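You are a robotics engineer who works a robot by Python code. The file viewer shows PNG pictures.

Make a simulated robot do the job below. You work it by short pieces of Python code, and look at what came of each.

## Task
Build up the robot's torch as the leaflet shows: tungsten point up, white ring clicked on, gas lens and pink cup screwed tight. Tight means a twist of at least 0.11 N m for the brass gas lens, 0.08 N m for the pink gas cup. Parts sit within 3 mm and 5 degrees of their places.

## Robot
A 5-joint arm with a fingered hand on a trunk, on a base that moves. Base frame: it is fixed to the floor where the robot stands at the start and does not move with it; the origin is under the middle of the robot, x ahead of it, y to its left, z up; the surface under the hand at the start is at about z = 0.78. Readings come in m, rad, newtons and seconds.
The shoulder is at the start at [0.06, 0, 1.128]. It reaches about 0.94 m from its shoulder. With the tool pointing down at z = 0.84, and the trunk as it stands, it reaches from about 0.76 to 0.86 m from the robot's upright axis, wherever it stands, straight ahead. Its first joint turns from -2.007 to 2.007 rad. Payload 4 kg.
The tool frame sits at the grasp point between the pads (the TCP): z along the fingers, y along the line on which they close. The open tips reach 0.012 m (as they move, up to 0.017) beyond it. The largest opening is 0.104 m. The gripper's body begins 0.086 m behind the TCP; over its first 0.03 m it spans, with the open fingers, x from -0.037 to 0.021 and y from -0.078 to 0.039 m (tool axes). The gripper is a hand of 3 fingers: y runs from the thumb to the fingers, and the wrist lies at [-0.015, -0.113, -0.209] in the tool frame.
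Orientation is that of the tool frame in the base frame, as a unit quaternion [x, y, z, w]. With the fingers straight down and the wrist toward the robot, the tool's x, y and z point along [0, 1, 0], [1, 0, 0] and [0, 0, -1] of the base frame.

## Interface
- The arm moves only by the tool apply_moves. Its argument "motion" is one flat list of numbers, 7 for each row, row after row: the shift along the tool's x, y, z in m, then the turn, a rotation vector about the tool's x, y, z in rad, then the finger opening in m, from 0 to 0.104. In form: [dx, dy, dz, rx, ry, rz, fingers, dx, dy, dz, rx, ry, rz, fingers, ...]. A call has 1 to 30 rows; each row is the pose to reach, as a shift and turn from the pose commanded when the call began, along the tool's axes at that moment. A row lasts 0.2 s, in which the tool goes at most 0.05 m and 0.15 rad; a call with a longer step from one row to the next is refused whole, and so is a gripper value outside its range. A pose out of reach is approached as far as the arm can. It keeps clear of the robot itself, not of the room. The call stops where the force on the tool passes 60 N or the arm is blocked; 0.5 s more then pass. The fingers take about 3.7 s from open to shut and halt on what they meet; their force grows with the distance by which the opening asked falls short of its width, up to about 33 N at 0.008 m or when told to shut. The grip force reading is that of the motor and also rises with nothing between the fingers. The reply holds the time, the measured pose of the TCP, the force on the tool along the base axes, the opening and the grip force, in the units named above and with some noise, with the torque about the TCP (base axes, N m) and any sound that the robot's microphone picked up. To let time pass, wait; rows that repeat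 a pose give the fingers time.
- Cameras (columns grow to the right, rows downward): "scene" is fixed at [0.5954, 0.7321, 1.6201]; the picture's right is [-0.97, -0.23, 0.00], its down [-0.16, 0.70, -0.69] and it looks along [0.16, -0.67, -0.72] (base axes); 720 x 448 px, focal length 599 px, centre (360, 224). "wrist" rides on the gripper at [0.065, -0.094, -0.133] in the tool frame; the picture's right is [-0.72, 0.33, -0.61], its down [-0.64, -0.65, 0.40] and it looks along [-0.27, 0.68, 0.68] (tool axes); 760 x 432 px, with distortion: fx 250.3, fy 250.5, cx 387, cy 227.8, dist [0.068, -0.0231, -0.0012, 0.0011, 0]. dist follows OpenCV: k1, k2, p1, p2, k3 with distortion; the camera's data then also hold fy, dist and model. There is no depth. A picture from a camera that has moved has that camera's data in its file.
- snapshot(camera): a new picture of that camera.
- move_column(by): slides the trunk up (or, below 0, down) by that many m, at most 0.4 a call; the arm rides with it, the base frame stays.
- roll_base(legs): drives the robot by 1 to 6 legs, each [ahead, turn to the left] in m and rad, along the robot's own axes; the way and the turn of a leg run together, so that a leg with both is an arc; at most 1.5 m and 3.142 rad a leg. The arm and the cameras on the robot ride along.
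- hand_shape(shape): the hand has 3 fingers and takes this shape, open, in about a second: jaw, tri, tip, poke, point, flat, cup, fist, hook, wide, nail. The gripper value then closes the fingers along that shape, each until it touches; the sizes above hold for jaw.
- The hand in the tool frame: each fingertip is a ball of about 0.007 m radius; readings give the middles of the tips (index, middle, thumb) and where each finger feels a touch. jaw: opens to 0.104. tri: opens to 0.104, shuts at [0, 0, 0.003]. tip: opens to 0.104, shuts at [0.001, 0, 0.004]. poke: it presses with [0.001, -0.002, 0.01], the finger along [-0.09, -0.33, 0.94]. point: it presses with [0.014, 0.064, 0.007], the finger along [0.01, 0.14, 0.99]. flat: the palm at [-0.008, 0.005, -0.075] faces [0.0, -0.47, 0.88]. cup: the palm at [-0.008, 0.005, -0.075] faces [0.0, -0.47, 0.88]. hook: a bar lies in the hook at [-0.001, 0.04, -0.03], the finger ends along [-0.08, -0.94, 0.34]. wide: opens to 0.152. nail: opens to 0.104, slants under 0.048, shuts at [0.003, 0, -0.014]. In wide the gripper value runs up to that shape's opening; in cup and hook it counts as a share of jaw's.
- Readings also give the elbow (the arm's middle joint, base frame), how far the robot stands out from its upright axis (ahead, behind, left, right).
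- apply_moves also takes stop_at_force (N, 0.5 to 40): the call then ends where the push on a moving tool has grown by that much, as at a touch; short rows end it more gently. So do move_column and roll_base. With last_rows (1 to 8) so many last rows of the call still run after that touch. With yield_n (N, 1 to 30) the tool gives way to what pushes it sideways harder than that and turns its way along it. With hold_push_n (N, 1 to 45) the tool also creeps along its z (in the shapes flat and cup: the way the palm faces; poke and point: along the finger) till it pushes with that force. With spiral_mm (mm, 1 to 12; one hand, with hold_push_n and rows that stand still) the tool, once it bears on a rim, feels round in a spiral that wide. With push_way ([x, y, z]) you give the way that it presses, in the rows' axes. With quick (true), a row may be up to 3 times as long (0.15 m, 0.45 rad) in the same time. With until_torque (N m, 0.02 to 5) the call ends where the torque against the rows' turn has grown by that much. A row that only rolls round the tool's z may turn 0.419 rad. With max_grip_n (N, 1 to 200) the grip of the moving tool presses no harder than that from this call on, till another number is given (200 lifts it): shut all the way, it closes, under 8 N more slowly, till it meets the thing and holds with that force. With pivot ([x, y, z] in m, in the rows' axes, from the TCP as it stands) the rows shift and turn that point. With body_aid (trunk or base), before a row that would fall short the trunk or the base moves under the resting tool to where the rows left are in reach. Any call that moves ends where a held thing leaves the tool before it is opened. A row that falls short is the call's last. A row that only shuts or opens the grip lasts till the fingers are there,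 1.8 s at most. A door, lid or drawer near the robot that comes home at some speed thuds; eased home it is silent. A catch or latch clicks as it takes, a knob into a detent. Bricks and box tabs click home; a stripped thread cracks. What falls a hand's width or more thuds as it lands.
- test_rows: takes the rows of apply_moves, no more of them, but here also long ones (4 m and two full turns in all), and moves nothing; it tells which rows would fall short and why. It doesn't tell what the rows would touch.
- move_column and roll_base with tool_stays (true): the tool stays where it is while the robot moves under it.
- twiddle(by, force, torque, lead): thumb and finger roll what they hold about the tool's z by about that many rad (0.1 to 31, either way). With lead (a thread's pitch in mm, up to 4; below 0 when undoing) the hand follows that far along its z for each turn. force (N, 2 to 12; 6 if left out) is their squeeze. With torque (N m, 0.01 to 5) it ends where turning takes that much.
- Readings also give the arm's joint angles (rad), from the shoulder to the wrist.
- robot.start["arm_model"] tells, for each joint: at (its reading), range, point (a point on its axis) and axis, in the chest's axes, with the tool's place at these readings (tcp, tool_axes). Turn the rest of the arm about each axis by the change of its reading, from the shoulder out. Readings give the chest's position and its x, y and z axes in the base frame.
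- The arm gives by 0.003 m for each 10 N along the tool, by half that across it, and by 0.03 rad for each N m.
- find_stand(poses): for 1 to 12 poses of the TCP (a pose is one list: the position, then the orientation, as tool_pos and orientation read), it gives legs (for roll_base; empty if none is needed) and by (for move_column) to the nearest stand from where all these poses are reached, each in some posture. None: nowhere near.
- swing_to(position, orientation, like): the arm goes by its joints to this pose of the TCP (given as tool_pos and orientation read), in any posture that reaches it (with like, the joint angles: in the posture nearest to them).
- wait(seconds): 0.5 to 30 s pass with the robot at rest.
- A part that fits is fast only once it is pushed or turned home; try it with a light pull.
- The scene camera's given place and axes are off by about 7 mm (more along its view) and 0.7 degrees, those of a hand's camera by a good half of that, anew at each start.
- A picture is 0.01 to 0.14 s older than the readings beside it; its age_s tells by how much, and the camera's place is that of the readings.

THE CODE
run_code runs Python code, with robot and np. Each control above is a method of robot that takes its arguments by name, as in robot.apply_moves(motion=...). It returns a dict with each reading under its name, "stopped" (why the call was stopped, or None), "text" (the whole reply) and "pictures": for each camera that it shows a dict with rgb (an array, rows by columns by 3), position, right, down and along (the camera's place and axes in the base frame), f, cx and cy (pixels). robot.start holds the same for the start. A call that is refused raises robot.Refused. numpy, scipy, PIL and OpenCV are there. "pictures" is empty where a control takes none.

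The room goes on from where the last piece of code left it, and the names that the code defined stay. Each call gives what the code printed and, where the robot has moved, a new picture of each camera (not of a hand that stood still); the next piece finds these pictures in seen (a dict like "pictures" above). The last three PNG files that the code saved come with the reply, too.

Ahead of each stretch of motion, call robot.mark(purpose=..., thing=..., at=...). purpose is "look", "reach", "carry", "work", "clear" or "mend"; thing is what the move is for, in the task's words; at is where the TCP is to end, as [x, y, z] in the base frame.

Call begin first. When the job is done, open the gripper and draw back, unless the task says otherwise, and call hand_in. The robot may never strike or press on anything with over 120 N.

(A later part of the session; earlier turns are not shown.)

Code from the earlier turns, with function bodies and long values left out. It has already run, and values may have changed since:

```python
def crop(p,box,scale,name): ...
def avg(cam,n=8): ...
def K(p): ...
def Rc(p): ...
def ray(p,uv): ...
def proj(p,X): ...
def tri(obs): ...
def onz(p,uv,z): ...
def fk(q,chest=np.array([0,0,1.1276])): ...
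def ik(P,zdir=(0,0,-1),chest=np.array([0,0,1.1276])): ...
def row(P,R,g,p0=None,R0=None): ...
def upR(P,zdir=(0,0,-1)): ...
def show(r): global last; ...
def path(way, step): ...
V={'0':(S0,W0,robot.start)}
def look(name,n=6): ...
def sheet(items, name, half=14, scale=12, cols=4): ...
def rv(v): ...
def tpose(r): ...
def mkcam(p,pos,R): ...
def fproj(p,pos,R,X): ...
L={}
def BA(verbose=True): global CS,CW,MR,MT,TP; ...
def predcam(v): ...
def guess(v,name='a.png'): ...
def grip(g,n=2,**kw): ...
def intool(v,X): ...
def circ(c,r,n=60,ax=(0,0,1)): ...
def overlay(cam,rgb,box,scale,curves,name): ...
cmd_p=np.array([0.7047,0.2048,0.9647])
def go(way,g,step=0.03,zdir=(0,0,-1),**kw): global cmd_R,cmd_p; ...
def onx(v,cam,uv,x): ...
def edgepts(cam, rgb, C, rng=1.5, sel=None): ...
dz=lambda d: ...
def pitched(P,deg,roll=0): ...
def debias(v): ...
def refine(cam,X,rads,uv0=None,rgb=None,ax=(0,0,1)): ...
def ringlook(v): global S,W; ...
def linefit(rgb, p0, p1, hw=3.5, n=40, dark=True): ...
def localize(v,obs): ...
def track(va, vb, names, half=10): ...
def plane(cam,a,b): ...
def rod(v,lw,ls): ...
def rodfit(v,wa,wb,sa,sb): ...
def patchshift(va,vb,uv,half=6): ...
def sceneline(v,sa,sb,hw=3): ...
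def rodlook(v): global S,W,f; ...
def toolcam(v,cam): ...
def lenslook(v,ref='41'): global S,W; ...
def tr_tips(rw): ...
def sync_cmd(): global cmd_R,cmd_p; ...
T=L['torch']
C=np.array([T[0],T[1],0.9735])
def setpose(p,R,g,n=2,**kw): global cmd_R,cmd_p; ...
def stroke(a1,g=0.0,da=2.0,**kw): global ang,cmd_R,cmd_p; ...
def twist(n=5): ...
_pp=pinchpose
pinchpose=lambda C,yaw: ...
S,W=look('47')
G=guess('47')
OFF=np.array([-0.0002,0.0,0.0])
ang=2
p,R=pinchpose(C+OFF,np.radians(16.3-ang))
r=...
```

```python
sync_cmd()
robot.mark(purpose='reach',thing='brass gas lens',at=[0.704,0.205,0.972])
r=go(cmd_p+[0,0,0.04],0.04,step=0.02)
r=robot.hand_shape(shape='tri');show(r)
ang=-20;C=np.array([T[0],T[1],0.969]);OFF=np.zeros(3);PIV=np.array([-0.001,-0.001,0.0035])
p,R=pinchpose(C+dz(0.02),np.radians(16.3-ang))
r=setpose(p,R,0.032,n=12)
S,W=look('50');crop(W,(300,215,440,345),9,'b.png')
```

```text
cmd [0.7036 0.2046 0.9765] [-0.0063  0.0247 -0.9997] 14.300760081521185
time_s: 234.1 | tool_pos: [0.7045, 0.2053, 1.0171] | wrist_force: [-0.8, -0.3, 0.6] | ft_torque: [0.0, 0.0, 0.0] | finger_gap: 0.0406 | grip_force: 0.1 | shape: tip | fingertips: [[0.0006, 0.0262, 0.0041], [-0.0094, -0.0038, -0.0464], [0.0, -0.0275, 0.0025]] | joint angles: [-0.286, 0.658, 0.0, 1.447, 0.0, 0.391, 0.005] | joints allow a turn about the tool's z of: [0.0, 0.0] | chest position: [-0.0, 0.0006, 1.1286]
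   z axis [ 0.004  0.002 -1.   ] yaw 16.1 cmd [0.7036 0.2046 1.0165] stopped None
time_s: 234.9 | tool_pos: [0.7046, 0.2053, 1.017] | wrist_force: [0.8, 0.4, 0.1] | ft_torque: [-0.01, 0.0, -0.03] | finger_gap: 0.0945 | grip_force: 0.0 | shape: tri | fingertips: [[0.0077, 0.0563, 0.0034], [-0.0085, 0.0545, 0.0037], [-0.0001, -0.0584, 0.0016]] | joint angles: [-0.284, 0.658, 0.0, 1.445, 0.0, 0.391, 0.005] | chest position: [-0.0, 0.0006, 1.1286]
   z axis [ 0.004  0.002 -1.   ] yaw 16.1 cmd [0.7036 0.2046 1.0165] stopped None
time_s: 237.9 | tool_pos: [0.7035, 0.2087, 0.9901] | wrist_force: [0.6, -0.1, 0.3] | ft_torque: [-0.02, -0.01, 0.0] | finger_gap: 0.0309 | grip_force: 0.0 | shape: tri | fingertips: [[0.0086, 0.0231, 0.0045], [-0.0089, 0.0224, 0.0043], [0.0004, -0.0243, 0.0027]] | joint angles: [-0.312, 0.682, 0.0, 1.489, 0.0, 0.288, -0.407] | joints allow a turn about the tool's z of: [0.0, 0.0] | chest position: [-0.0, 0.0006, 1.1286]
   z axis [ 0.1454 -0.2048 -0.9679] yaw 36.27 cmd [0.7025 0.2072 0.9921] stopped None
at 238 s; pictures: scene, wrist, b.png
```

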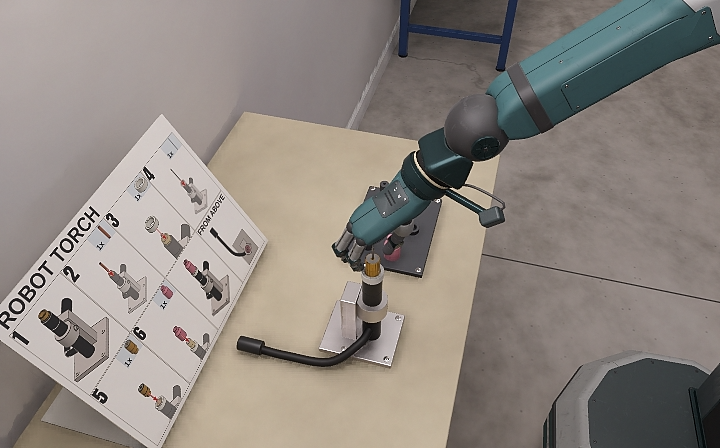

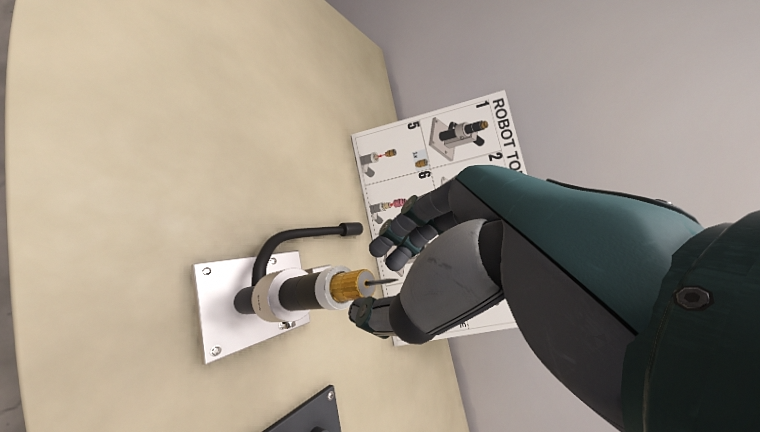

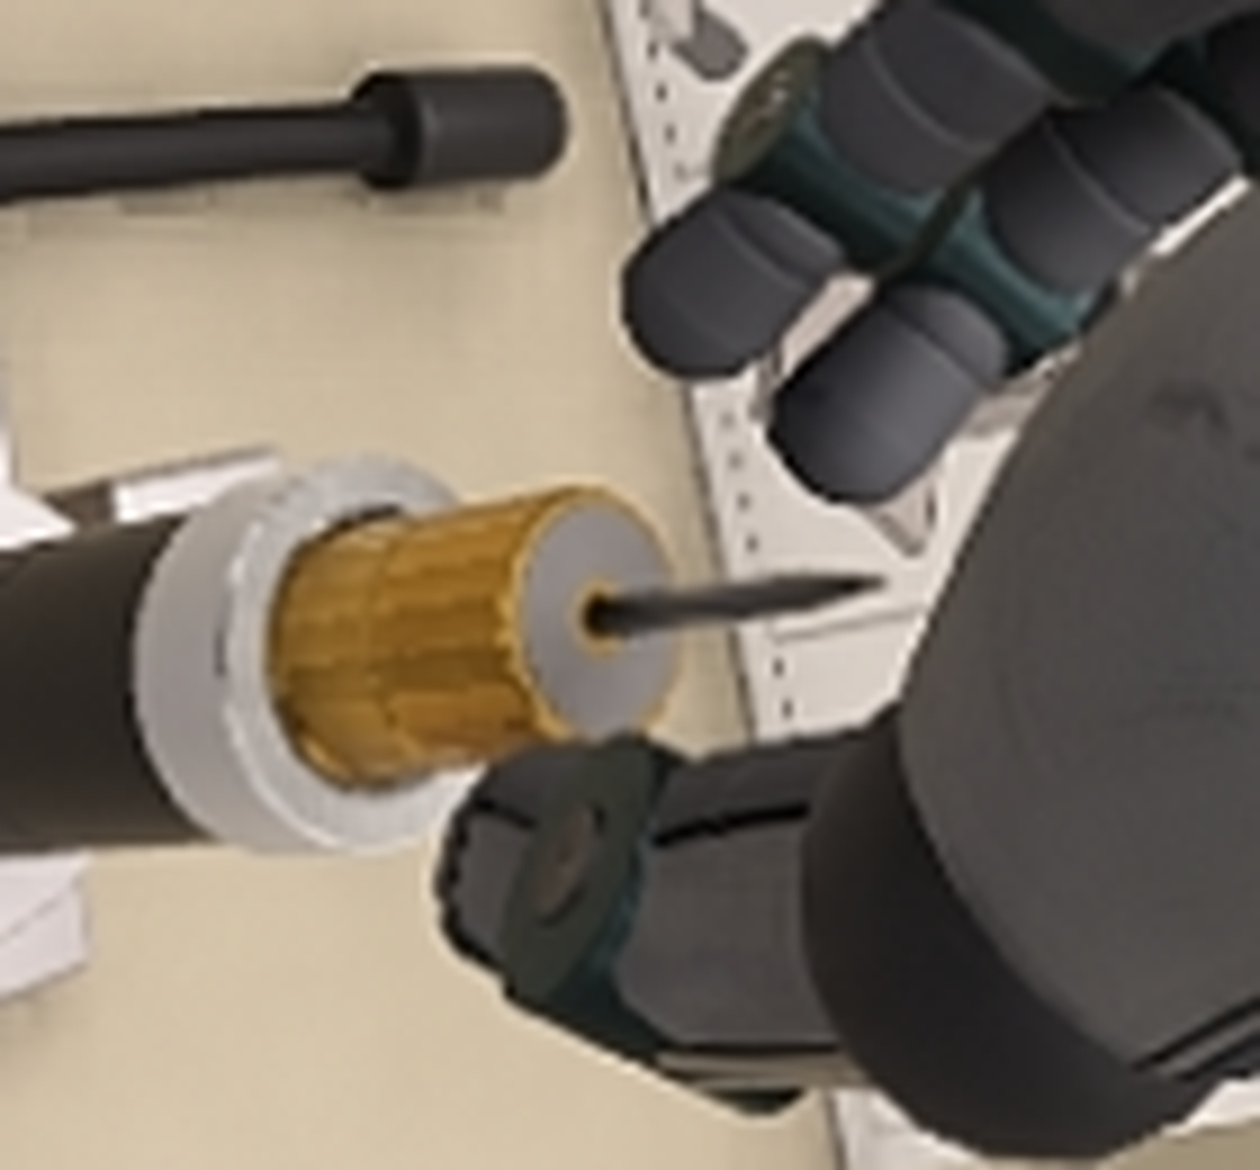

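```python
L['ltop']=T+dz(0.027)
p1,R1=localize('50',dict(ltop=(366.7,283.3),pA=(206.7,271),pB=(216,350.7),screw2=(330,395)))
PIV=np.array([0.0,0.0007,0.0035])
OFF=cmd_p-p1;print('offset',OFF);OFF[2]=0
p,R=pinchpose(C+OFF,np.radians(16.3-ang))
r=setpose(p,R,0.032,n=4)
S,W=look('51')
G=guess('51');print(G)
crop(W,(300,215,440,345),9,'b.png')
```

```text
pose 50 [0.7025 0.2072 0.9921] corr [-0.001  -0.0015  0.002  -0.0003 -0.0015  0.0001] res [ 0.0006  0.1165 -0.139  -0.0098 -0.0297 -0.2522  0.3324  0.1435]
offset [ 0.     -0.0001  0.    ]
time_s: 238.9 | tool_pos: [0.7019, 0.2064, 0.9717] | wrist_force: [-0.4, 0.7, 1.1] | ft_torque: [0.01, 0.01, -0.02] | finger_gap: 0.0309 | grip_force: 0.1 | shape: tri | fingertips: [[0.0086, 0.0231, 0.0045], [-0.0089, 0.0224, 0.0043], [0.0004, -0.0243, 0.0027]] | joint angles: [-0.309, 0.705, 0.0, 1.508, 0.0, 0.244, -0.408] | joints allow a turn about the tool's z of: [0.0, 0.0] | chest position: [-0.0, 0.0006, 1.1286]
   z axis [ 0.1451 -0.2048 -0.968 ] yaw 36.17 cmd [0.7018 0.2053 0.9724] stopped None
{'L1': array([584.0936, 318.0011]), 'pA': array([214.8521, 267.4603]), 'pB': array([225.1653, 350.2712]), 'pC': array([292.1848, 323.821 ]), 'screw2': array([341.0544, 396.4009]), 'torch': array([360.5099, 282.9327]), 'ctop': array([368.4464, 281.2323]), 'ltop': array([389.0923, 278.962 ])}
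at 239 s; pictures: scene, wrist, a.png, b.png
```

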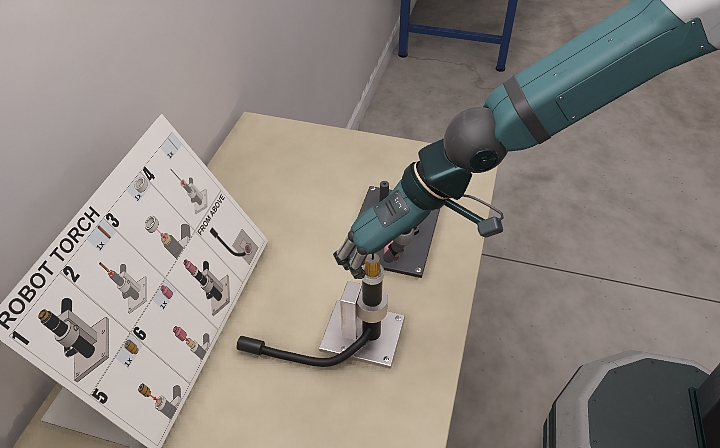

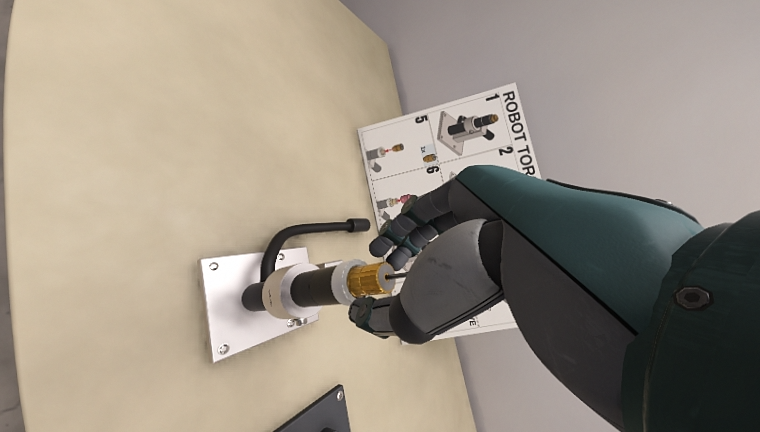

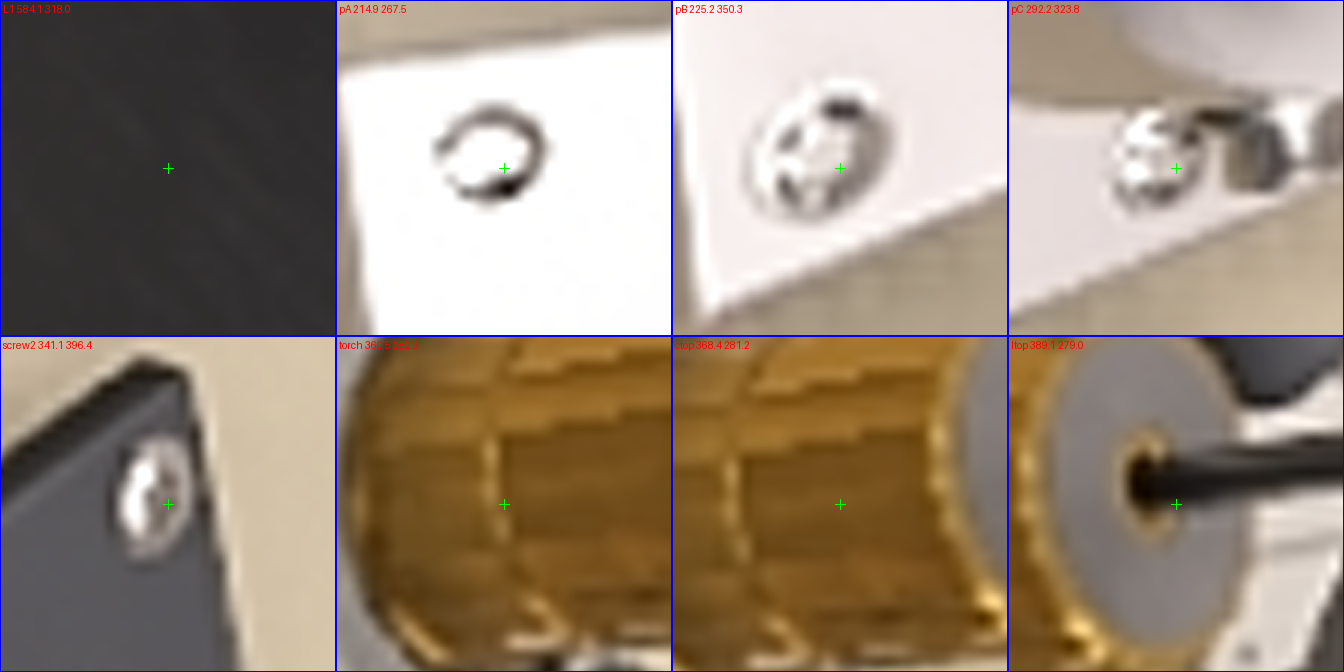

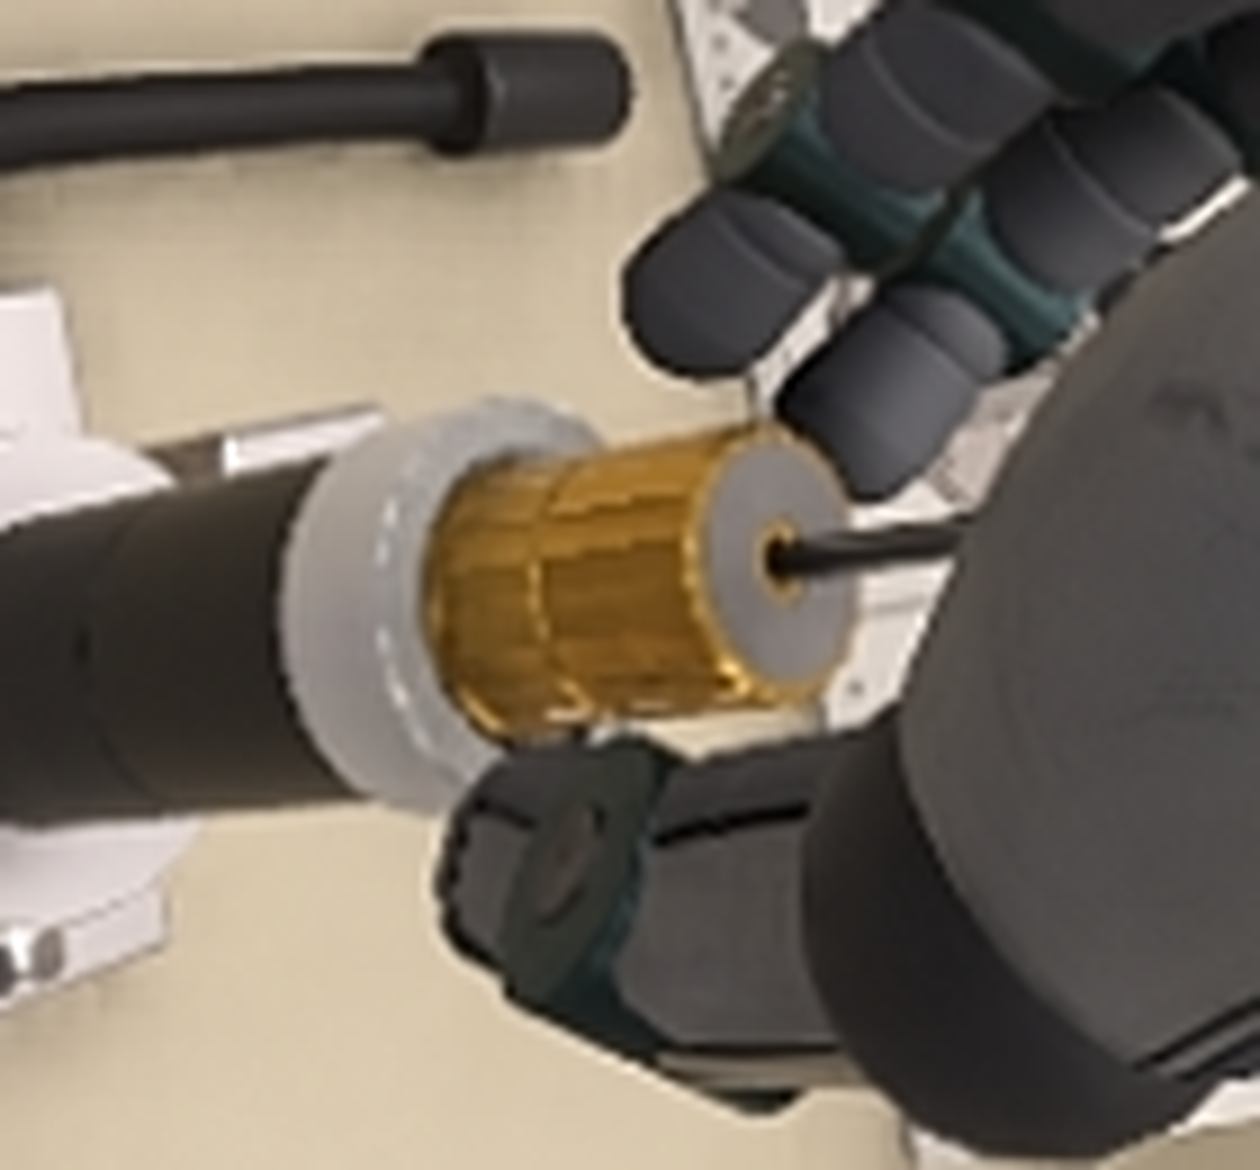

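```python
localize('51',dict(ltop=(386.8,277.2),pA=(213.7,266.4),pB=(223.5,349.2),screw2=(339.9,395.8),pC=(290.7,323.2)))
print(intool('51',C))
robot.mark(purpose='work',thing='brass gas lens',at=[0.7022,0.2048,0.9725])
r=grip(0.0,n=1,max_grip_n=6);r=grip(0.0,n=1,max_grip_n=12)
def bad(r):
    t=np.array(r['fingertips']);return np.linalg.norm(r['wrist_force'][:2])>9 or t[2,1]>-0.008 or abs(t[2,0])>0.012
for a in (-12,-4):
    if bad(r) or r['ft_torque'][2]>0.14: break
    r=stroke(a)
if bad(r): r=grip(0.034,n=1)
else: twist(2)
S,W=look('52');crop(W,(300,215,440,345),9,'b.png');crop(S,(335,215,410,295),14,'c.png')
```

```text
pose 51 [0.7025 0.205  0.9728] corr [ 0.0006 -0.0014  0.0011  0.0008 -0.0005  0.0018] res [ 0.0292  0.0619 -0.2246  0.041   0.1082 -0.0065 -0.0849  0.0252  0.2217 -0.1363]
[0.0008 0.0004 0.0037]
time_s: 240.2 | tool_pos: [0.7024, 0.2063, 0.9723] | wrist_force: [1.6, 0.8, 0.5] | mean force: [0.67, 0.28, 0.2] | ft_torque: [0.03, 0.0, 0.0] | finger_gap: 0.0122 | grip_force: 5.1 | shape: tri | fingertips: [[0.0084, 0.012, 0.0039], [-0.0083, 0.0141, 0.0031], [-0.001, -0.0172, 0.0032]] | touch: [[0.0068, 0.0071, 0.0043], [-0.0064, 0.0091, 0.0043], [-0.0003, -0.0108, 0.004]] | joint angles: [-0.311, 0.707, 0.0, 1.506, 0.0, 0.244, -0.407] | joints allow a turn about the tool's z of: [0.0, 0.0] | chest position: [0.0001, 0.0006, 1.1286]
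   z axis [ 0.1451 -0.2048 -0.968 ] yaw 36.17 cmd [0.7018 0.2053 0.9724] stopped None
time_s: 240.9 | tool_pos: [0.7022, 0.2065, 0.9718] | wrist_force: [1.0, 1.2, -0.3] | mean force: [0.76, 0.66, 0.15] | ft_torque: [0.04, 0.01, 0.0] | finger_gap: 0.0145 | grip_force: 11.8 | shape: tri | fingertips: [[0.0084, 0.012, 0.0039], [-0.0093, 0.0131, 0.0033], [-0.0001, -0.016, 0.0027]] | touch: [[0.006, 0.0078, 0.0056], [-0.0067, 0.009, 0.0028], [0.0, -0.0086, 0.0037]] | joint angles: [-0.311, 0.709, 0.0, 1.506, 0.0, 0.244, -0.407] | joints allow a turn about the tool's z of: [0.0, 0.0] | chest position: [0.0001, 0.0007, 1.1286]
   z axis [ 0.1451 -0.2048 -0.968 ] yaw 36.17 cmd [0.7018 0.2053 0.9724] stopped None
time_s: 242.1 | tool_pos: [0.7026, 0.2062, 0.9723] | wrist_force: [-0.6, 1.6, -0.2] | ft_torque: [-0.01, 0.02, 0.07] | finger_gap: 0.0118 | grip_force: 11.8 | shape: tri | fingertips: [[0.0094, 0.0107, 0.0042], [-0.0078, 0.0137, 0.004], [-0.0001, -0.016, 0.0027]] | touch: [[0.0061, 0.0083, 0.0051], [-0.0054, 0.0104, 0.0034], [-0.0007, -0.0098, 0.003]] | joint angles: [-0.3, 0.717, 0.0, 1.482, 0.0, 0.284, -0.246] | joints allow a turn about the tool's z of: [0.0, 0.0] | chest position: [-0.0001, 0.0007, 1.1287]
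   z axis [ 0.0698 -0.1321 -0.9888] yaw 28.38 cmd [0.702  0.2052 0.9725] stopped None
time_s: 243.2 | tool_pos: [0.7026, 0.2059, 0.9724] | wrist_force: [-0.3, 1.0, -0.4] | ft_torque: [0.02, 0.0, 0.1] | finger_gap: 0.0113 | grip_force: 11.8 | shape: tri | fingertips: [[0.0101, 0.01, 0.0037], [-0.0078, 0.0137, 0.004], [-0.0005, -0.015, 0.0035]] | touch: [[0.0051, 0.0083, 0.0046], [-0.0051, 0.0097, 0.0034], [-0.0016, -0.0088, 0.0028]] | joint angles: [-0.291, 0.717, 0.0, 1.477, 0.0, 0.298, -0.084] | joints allow a turn about the tool's z of: [0.0, 0.0] | chest position: [-0.0, 0.0009, 1.1286]
   z axis [ 0.0186 -0.0469 -0.9987] yaw 20.62 cmd [0.7021 0.2049 0.9725] stopped None
torque [ 0.0035 -0.0127  0.0979] z samples [0.1 0.1 0.1] force [-0.51   2.83  -1.255] []
at 244 s; pictures: scene, wrist, b.png, c.png
```

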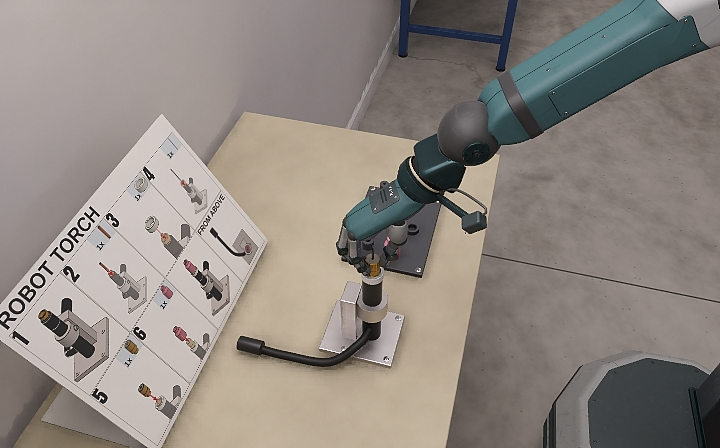

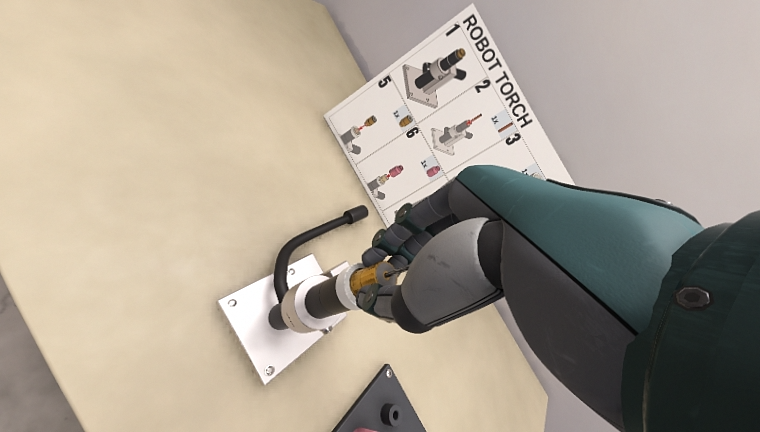

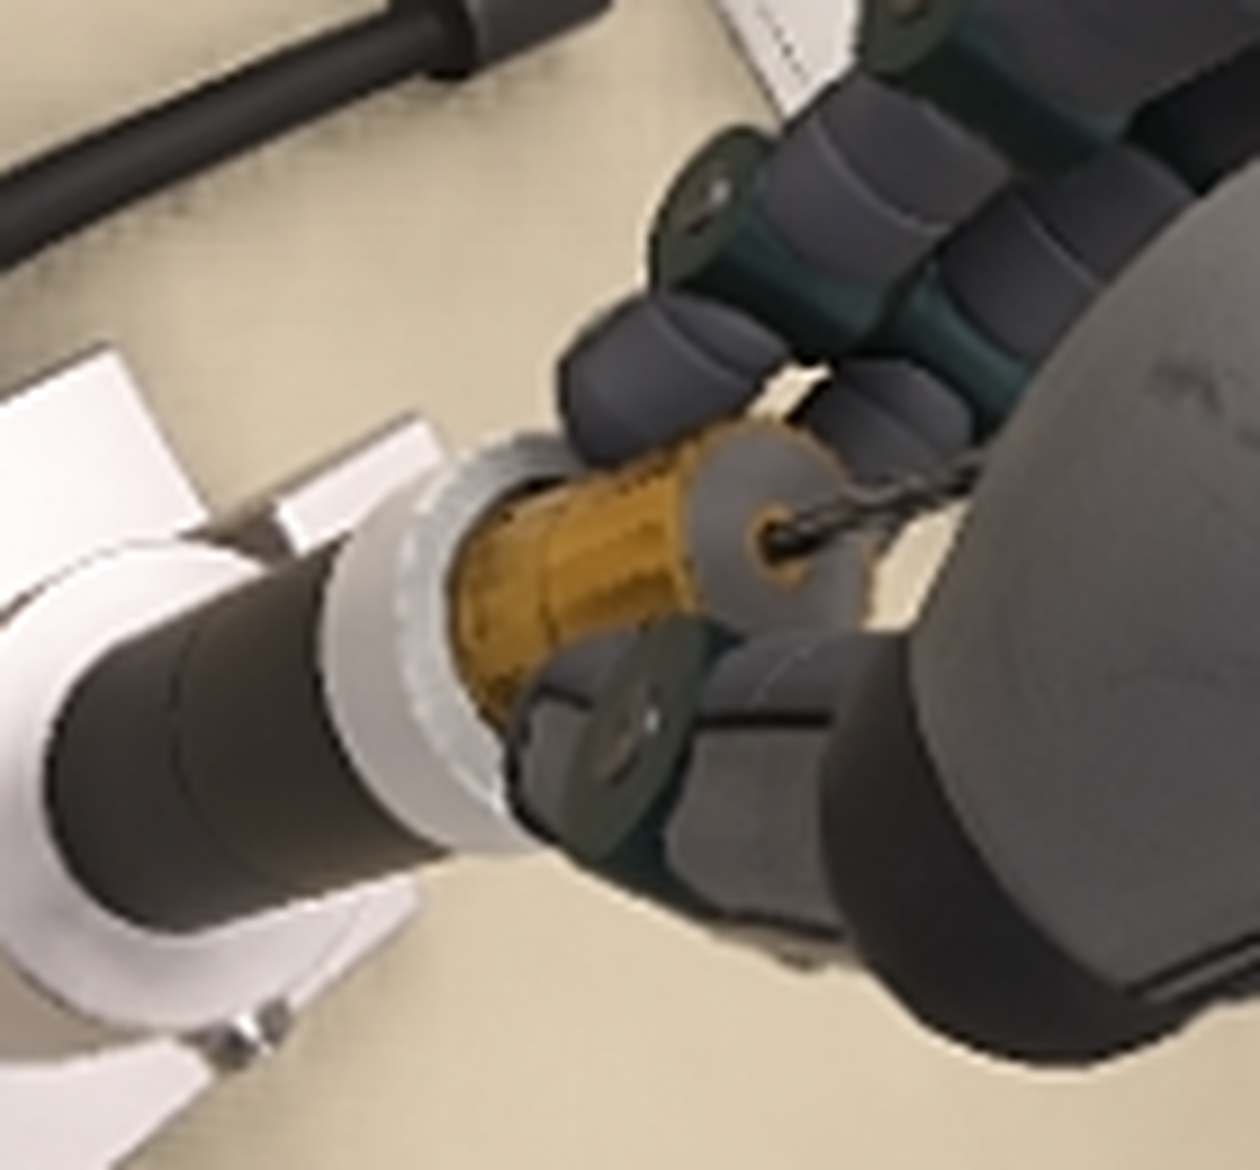

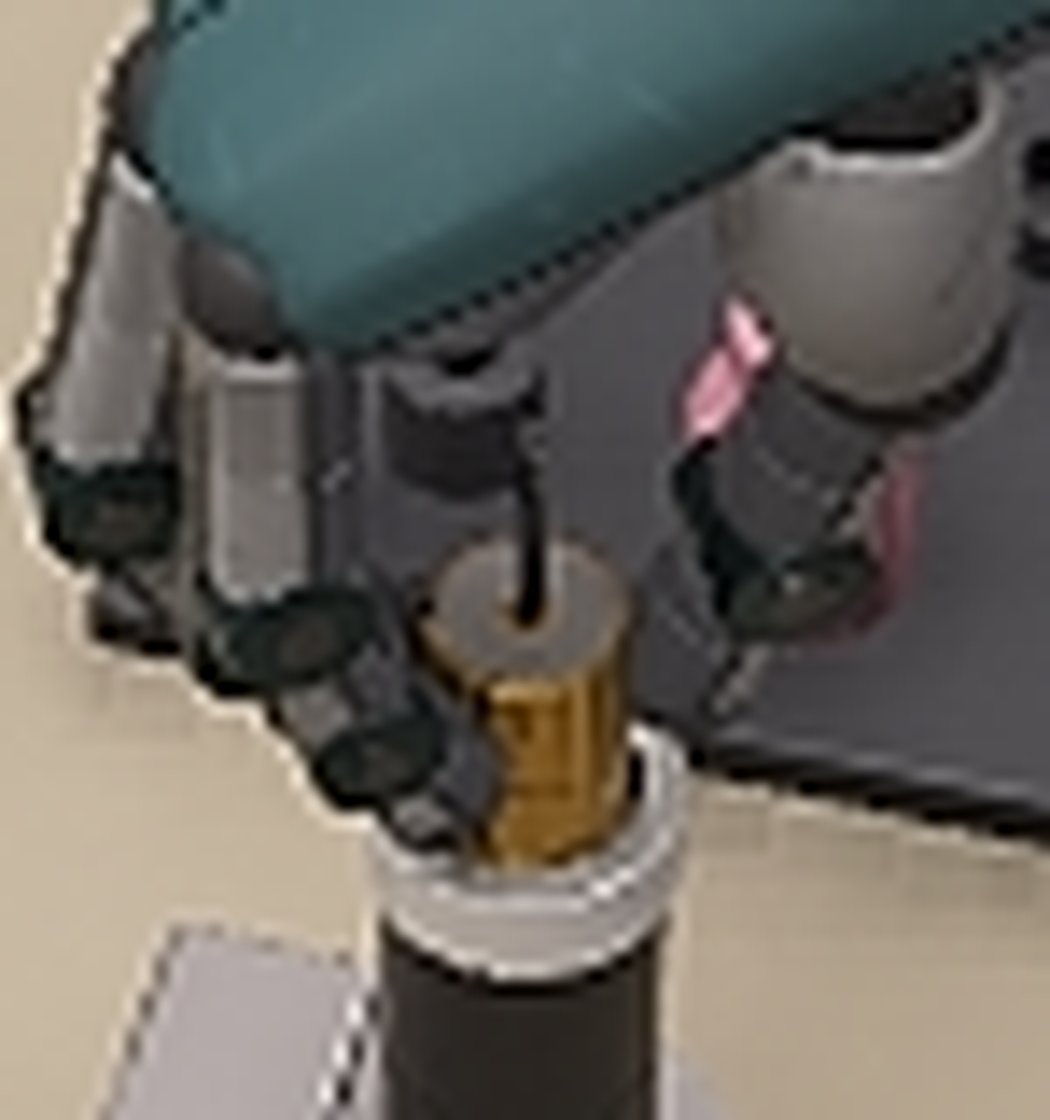

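```python
for a in (5,14,23):
    r=stroke(a)
    if bad(r): r=grip(0.034,n=1);break
    t=twist(3)
    if t[2]>0.145: break
S,W=look('53');crop(W,(300,215,440,345),9,'b.png');crop(S,(335,215,410,295),14,'c.png')
```

```text
time_s: 245.6 | tool_pos: [0.7025, 0.2066, 0.9721] | wrist_force: [1.5, 3.0, 0.5] | ft_torque: [-0.03, -0.03, 0.19] | finger_gap: 0.0121 | grip_force: 12.5 | shape: tri | fingertips: [[0.0087, 0.0109, 0.0039], [-0.0078, 0.0137, 0.004], [-0.0002, -0.0139, 0.0032]] | touch: [[0.0065, 0.0083, 0.004], [-0.0055, 0.0101, 0.0037], [-0.0002, -0.0091, 0.0024]] | joint angles: [-0.283, 0.714, 0.0, 1.491, 0.0, 0.286, 0.105] | joints allow a turn about the tool's z of: [0.0, 0.0] | chest position: [0.0001, 0.001, 1.1286]
   z axis [-0.0118  0.0614 -0.998 ] yaw 11.37 cmd [0.7022 0.2047 0.9725] stopped None
torque [-0.03   -0.0222  0.1707] z samples [0.19 0.17 0.17 0.16] force [1.4767 3.5667 0.16  ] []
at 247 s; pictures: scene, wrist, b.png, c.png
```

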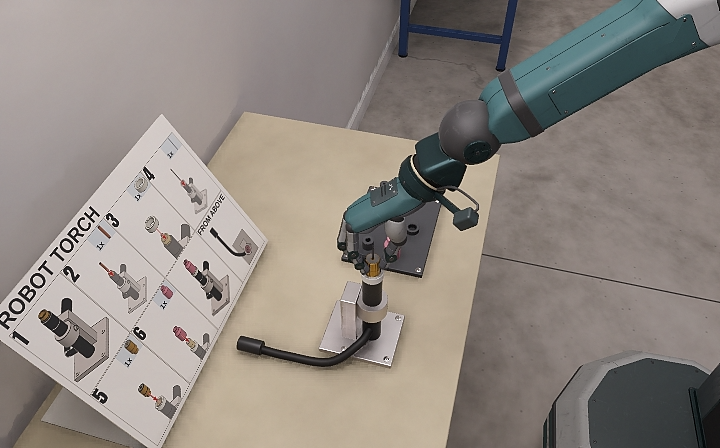

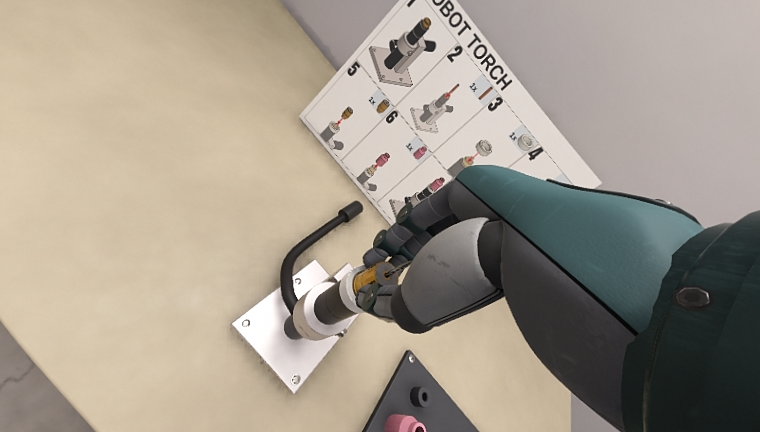

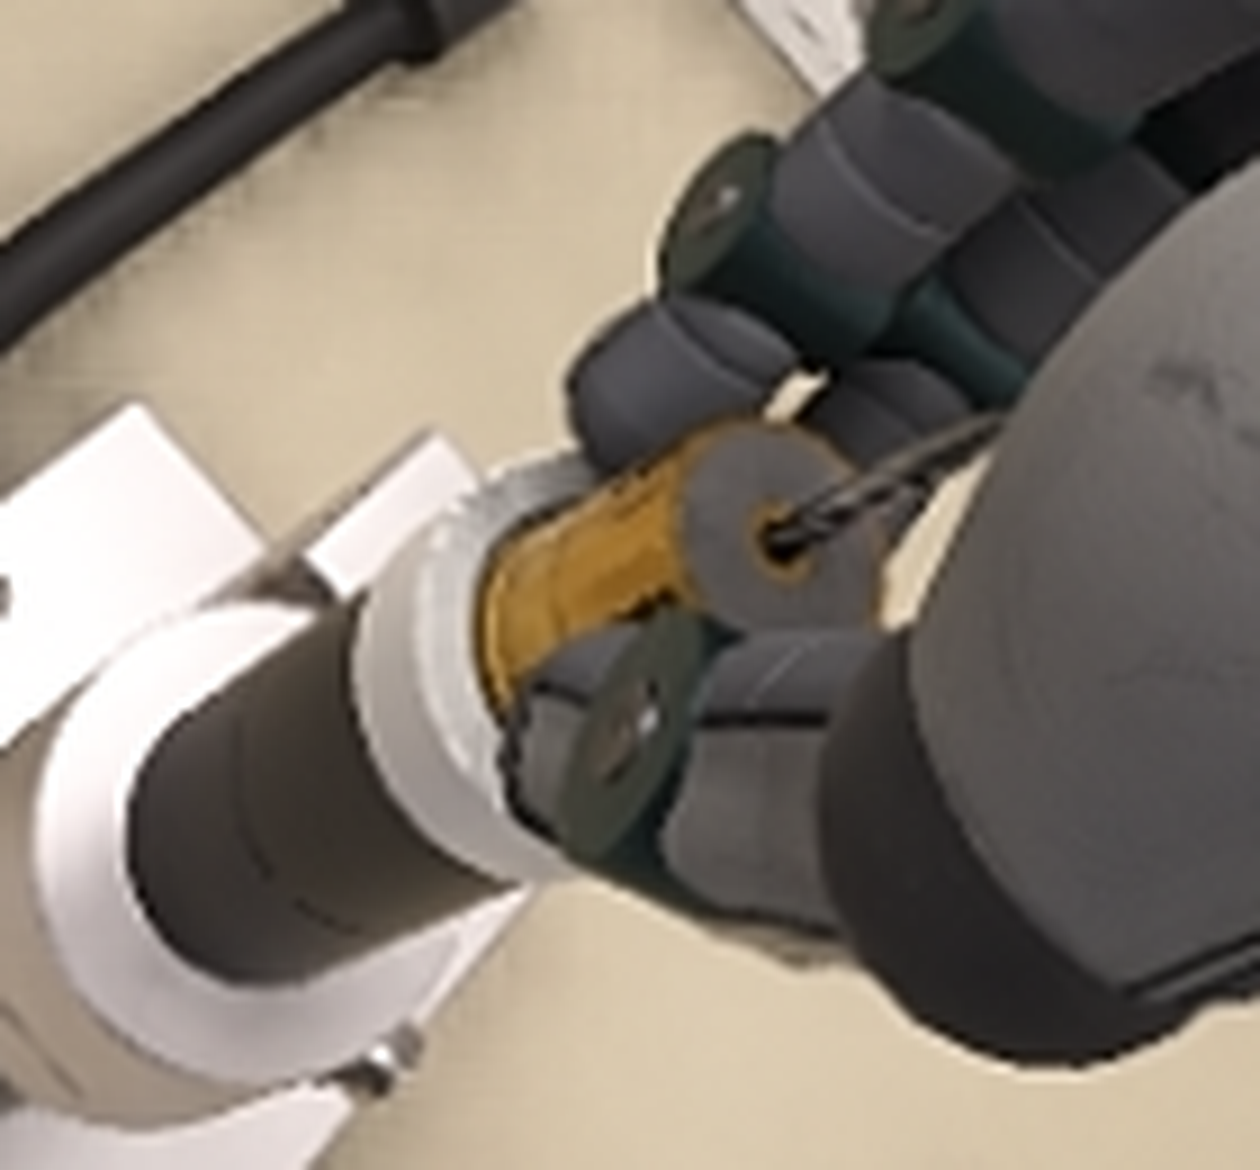

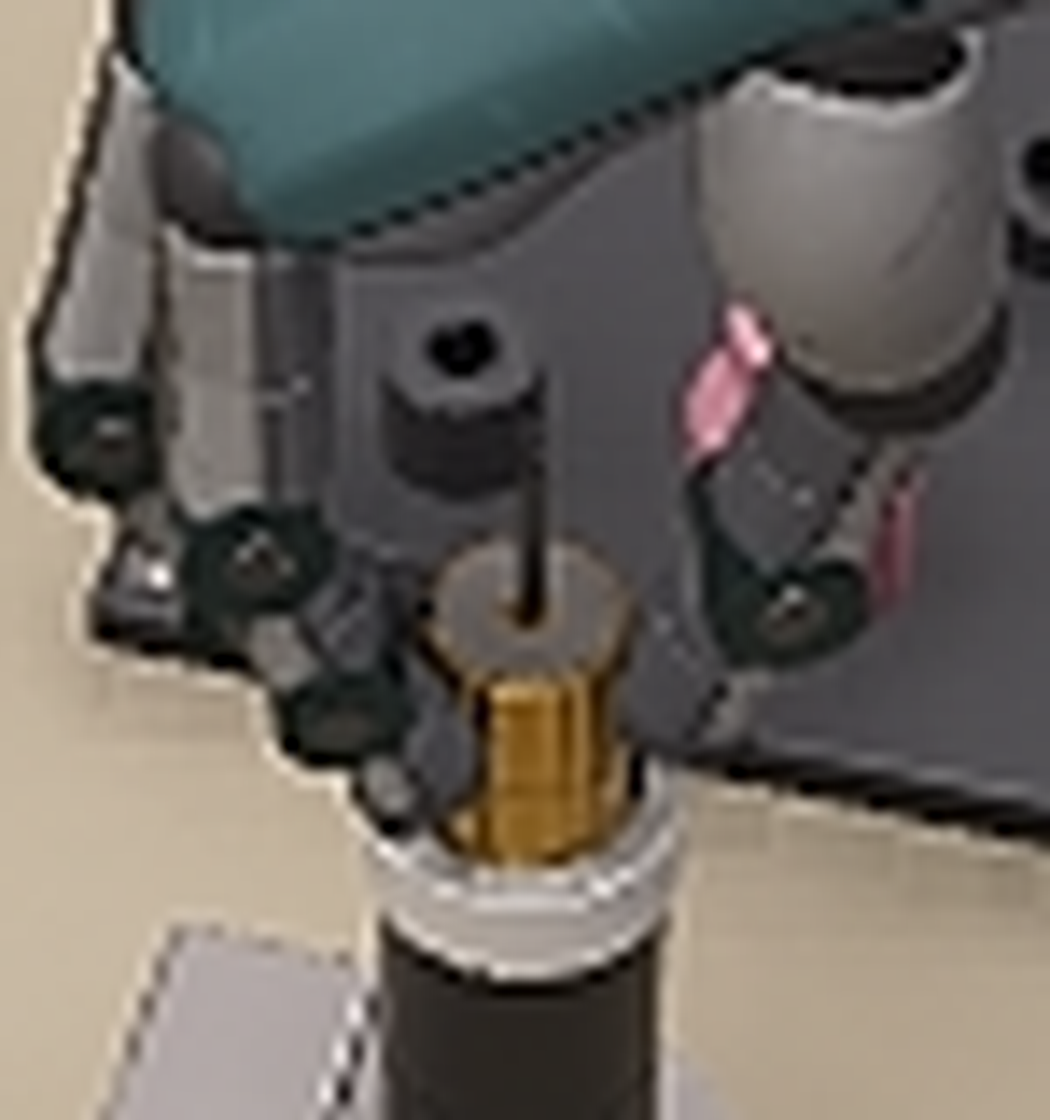

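```python
import inspect
robot.mark(purpose='clear',thing='brass gas lens',at=[0.7028,0.2047,1.03])
r=grip(0.045,n=1)
r=go(np.array([0.7028,0.2040,1.030]),0.045,step=0.02)
S,W=look('54')
crop(S,(330,190,540,380),5,'c.png')
```

```text
time_s: 248.2 | tool_pos: [0.7018, 0.204, 0.9723] | wrist_force: [0.4, -0.1, 0.5] | mean force: [0.6, 1.2, 0.16] | ft_torque: [-0.02, 0.01, 0.02] | finger_gap: 0.0446 | grip_force: 0.2 | shape: tri | fingertips: [[0.0094, 0.0292, 0.0047], [-0.0078, 0.0294, 0.0044], [0.0006, -0.0304, 0.0026]] | joint angles: [-0.281, 0.714, 0.0, 1.494, 0.0, 0.288, 0.105] | joints allow a turn about the tool's z of: [0.0, 0.0] | chest position: [-0.0001, 0.0006, 1.1286]
   z axis [-0.013   0.0598 -0.9981] yaw 11.29 cmd [0.7022 0.2047 0.9725] stopped None
time_s: 249.4 | tool_pos: [0.7029, 0.203, 1.0291] | wrist_force: [0.6, 0.1, -0.4] | ft_torque: [0.0, 0.04, 0.05] | finger_gap: 0.0445 | grip_force: 0.0 | shape: tri | fingertips: [[0.0094, 0.0292, 0.0047], [-0.0078, 0.0294, 0.0044], [-0.0004, -0.0306, 0.0027]] | joint angles: [-0.283, 0.637, 0.0, 1.442, 0.0, 0.417, 0.0] | joints allow a turn about the tool's z of: [0.0, 0.0] | chest position: [-0.0, 0.0005, 1.1286]
   z axis [ 0.0016 -0.0012 -1.    ] yaw 16.26 cmd [0.7028 0.204  1.03  ] stopped None
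at 249 s; pictures: scene, wrist, c.png
```

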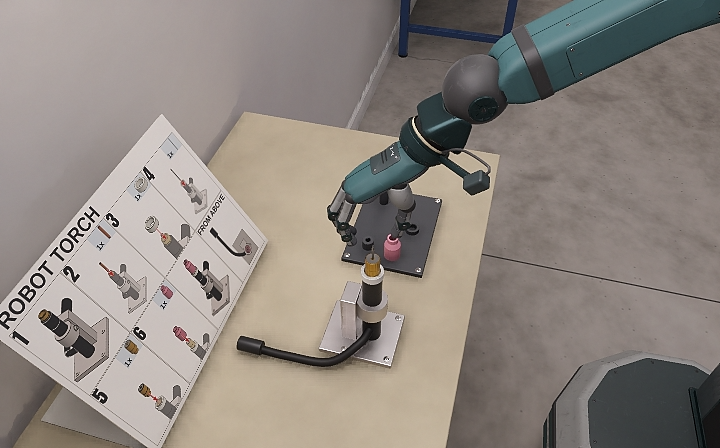

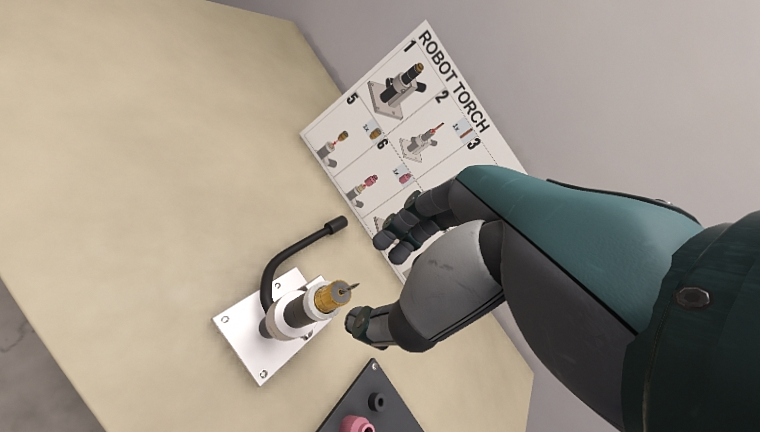

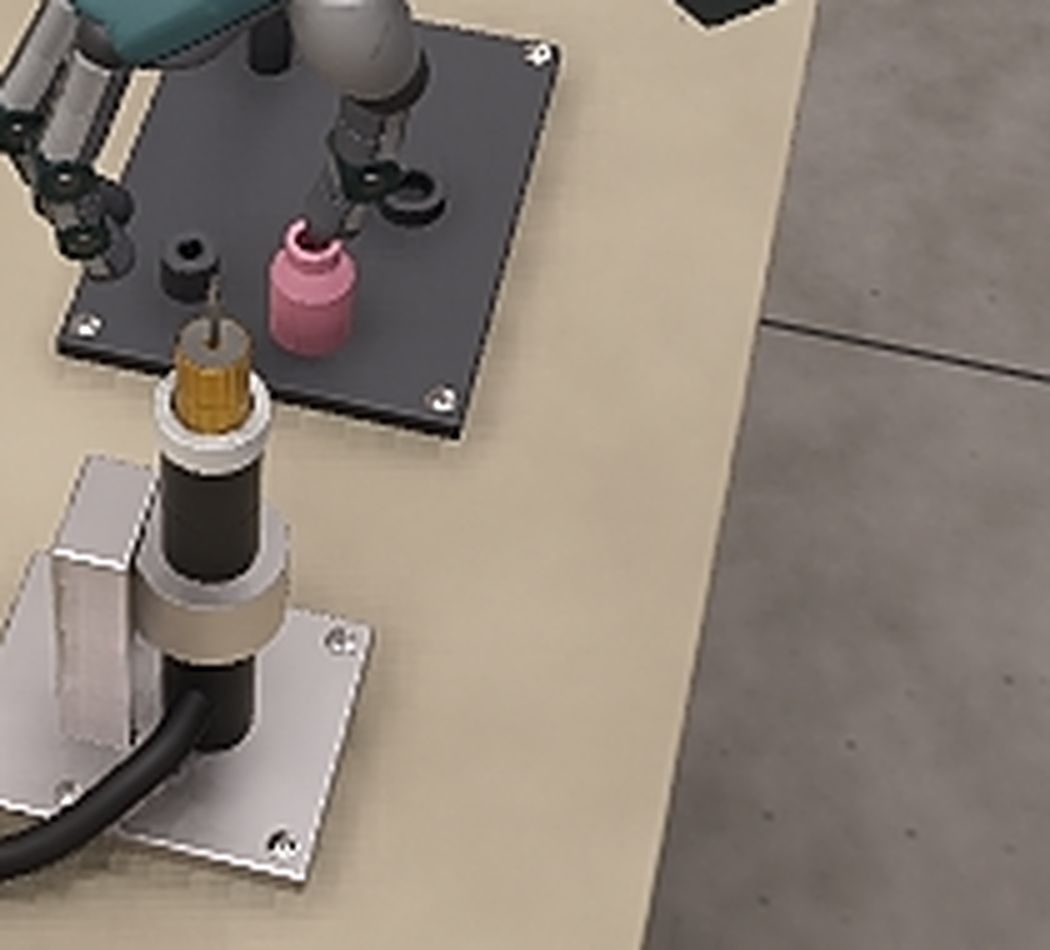

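```python
K=L['cup']
cv=[circ(K,0.0098),circ(K,0.00635),circ(K-dz(0.017),0.0147),circ(K-dz(0.0464),0.0147)]
overlay(CS,S['rgb'],(370,222,415,270),20,cv,'c.png')
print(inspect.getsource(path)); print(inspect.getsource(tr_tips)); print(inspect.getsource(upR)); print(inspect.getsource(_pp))
for v in ['2','4','36','37','38','39']:
    print(v,V[v][2]['tool_pos'],V[v][2].get('shape'),V[v][2]['finger_gap'],V[v][2]['fingertips'], TP[v][0] if v in TP else None)
```

```text
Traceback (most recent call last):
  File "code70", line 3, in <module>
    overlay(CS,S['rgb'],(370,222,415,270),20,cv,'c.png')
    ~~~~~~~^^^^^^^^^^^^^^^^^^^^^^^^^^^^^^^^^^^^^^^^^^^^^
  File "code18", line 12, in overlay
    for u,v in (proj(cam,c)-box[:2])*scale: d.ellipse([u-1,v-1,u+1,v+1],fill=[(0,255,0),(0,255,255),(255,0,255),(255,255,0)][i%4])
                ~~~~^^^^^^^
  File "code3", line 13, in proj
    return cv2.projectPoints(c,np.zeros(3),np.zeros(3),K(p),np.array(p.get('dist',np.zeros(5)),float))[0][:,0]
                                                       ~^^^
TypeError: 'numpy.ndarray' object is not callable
at 249 s; pictures: none, as the robot has not moved
```

```python
import linecache
def K(p): return np.array([[p['f'],0,p['cx']],[0,p.get('fy',p['f']),p['cy']],[0,0,1.]])
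def cupcurves(X,ax=(0,0,1)):
    ax=np.array(ax,float)
    return [circ(X,0.0098,ax=ax),circ(X,0.00635,ax=ax),circ(X-0.017*ax,0.0147,ax=ax),circ(X-0.0464*ax,0.0147,ax=ax)]
overlay(CS,S['rgb'],(370,222,415,270),20,cupcurves(L['cup']),'c.png')
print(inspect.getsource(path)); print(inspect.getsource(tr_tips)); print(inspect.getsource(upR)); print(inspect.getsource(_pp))
for v in ['2','4','36','37','38','39']:
    print(v,V[v][2]['tool_pos'],V[v][2].get('shape'),V[v][2]['finger_gap'],V[v][2]['fingertips'], TP[v][0] if v in TP else None)
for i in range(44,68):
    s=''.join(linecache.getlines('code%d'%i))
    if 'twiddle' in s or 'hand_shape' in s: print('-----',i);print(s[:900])
```

```text
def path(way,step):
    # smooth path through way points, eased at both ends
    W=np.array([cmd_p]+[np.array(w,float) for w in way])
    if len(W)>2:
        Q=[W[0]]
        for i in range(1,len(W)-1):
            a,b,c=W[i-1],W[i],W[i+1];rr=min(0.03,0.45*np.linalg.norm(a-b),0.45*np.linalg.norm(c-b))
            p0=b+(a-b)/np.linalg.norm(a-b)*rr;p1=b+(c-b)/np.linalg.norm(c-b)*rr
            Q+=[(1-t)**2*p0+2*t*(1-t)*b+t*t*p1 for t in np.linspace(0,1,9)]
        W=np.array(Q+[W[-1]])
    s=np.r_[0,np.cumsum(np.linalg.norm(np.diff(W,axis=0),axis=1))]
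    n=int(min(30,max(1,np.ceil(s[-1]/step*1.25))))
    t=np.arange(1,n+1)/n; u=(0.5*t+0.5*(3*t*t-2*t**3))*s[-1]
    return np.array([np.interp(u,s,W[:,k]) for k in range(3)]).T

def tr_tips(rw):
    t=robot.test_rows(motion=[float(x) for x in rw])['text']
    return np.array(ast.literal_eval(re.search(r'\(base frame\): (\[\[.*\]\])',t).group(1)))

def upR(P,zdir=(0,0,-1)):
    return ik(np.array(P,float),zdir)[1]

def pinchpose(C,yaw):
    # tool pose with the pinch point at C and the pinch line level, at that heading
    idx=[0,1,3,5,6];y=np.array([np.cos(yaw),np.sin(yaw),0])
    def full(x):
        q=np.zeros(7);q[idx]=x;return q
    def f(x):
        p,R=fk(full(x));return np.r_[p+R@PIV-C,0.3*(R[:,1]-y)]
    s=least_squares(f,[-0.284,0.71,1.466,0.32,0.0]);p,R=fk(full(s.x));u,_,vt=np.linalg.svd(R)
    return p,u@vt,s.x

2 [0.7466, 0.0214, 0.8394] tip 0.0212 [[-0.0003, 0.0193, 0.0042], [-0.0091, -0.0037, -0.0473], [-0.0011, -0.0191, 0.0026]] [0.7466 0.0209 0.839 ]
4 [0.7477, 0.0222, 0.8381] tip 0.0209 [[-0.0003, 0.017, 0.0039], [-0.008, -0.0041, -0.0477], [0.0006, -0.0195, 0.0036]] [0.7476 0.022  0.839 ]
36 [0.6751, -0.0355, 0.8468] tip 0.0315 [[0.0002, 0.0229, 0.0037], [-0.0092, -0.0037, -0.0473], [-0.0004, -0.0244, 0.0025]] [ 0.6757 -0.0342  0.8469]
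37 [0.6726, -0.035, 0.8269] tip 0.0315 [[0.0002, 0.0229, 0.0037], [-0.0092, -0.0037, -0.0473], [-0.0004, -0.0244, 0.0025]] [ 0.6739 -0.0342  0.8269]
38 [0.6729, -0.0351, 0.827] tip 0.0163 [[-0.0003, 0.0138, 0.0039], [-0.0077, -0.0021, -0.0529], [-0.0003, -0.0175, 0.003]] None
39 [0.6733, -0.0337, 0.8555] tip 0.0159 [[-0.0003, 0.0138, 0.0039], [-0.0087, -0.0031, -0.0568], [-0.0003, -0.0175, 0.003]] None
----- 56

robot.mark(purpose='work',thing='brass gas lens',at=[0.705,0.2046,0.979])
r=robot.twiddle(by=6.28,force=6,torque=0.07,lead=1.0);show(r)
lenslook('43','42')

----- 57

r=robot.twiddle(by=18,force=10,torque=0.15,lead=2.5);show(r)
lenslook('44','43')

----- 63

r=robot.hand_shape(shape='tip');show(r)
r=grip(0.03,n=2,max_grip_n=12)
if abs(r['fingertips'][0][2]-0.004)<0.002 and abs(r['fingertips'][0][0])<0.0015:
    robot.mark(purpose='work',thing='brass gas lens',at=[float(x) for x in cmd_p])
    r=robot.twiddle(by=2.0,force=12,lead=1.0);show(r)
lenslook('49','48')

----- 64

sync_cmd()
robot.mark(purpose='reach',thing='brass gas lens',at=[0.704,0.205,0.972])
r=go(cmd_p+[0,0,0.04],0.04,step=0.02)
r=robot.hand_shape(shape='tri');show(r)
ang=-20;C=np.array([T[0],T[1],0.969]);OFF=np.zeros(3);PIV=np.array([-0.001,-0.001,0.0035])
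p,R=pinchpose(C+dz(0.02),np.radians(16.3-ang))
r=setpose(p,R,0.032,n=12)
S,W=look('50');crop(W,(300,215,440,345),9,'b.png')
at 249 s; pictures: c.png
```

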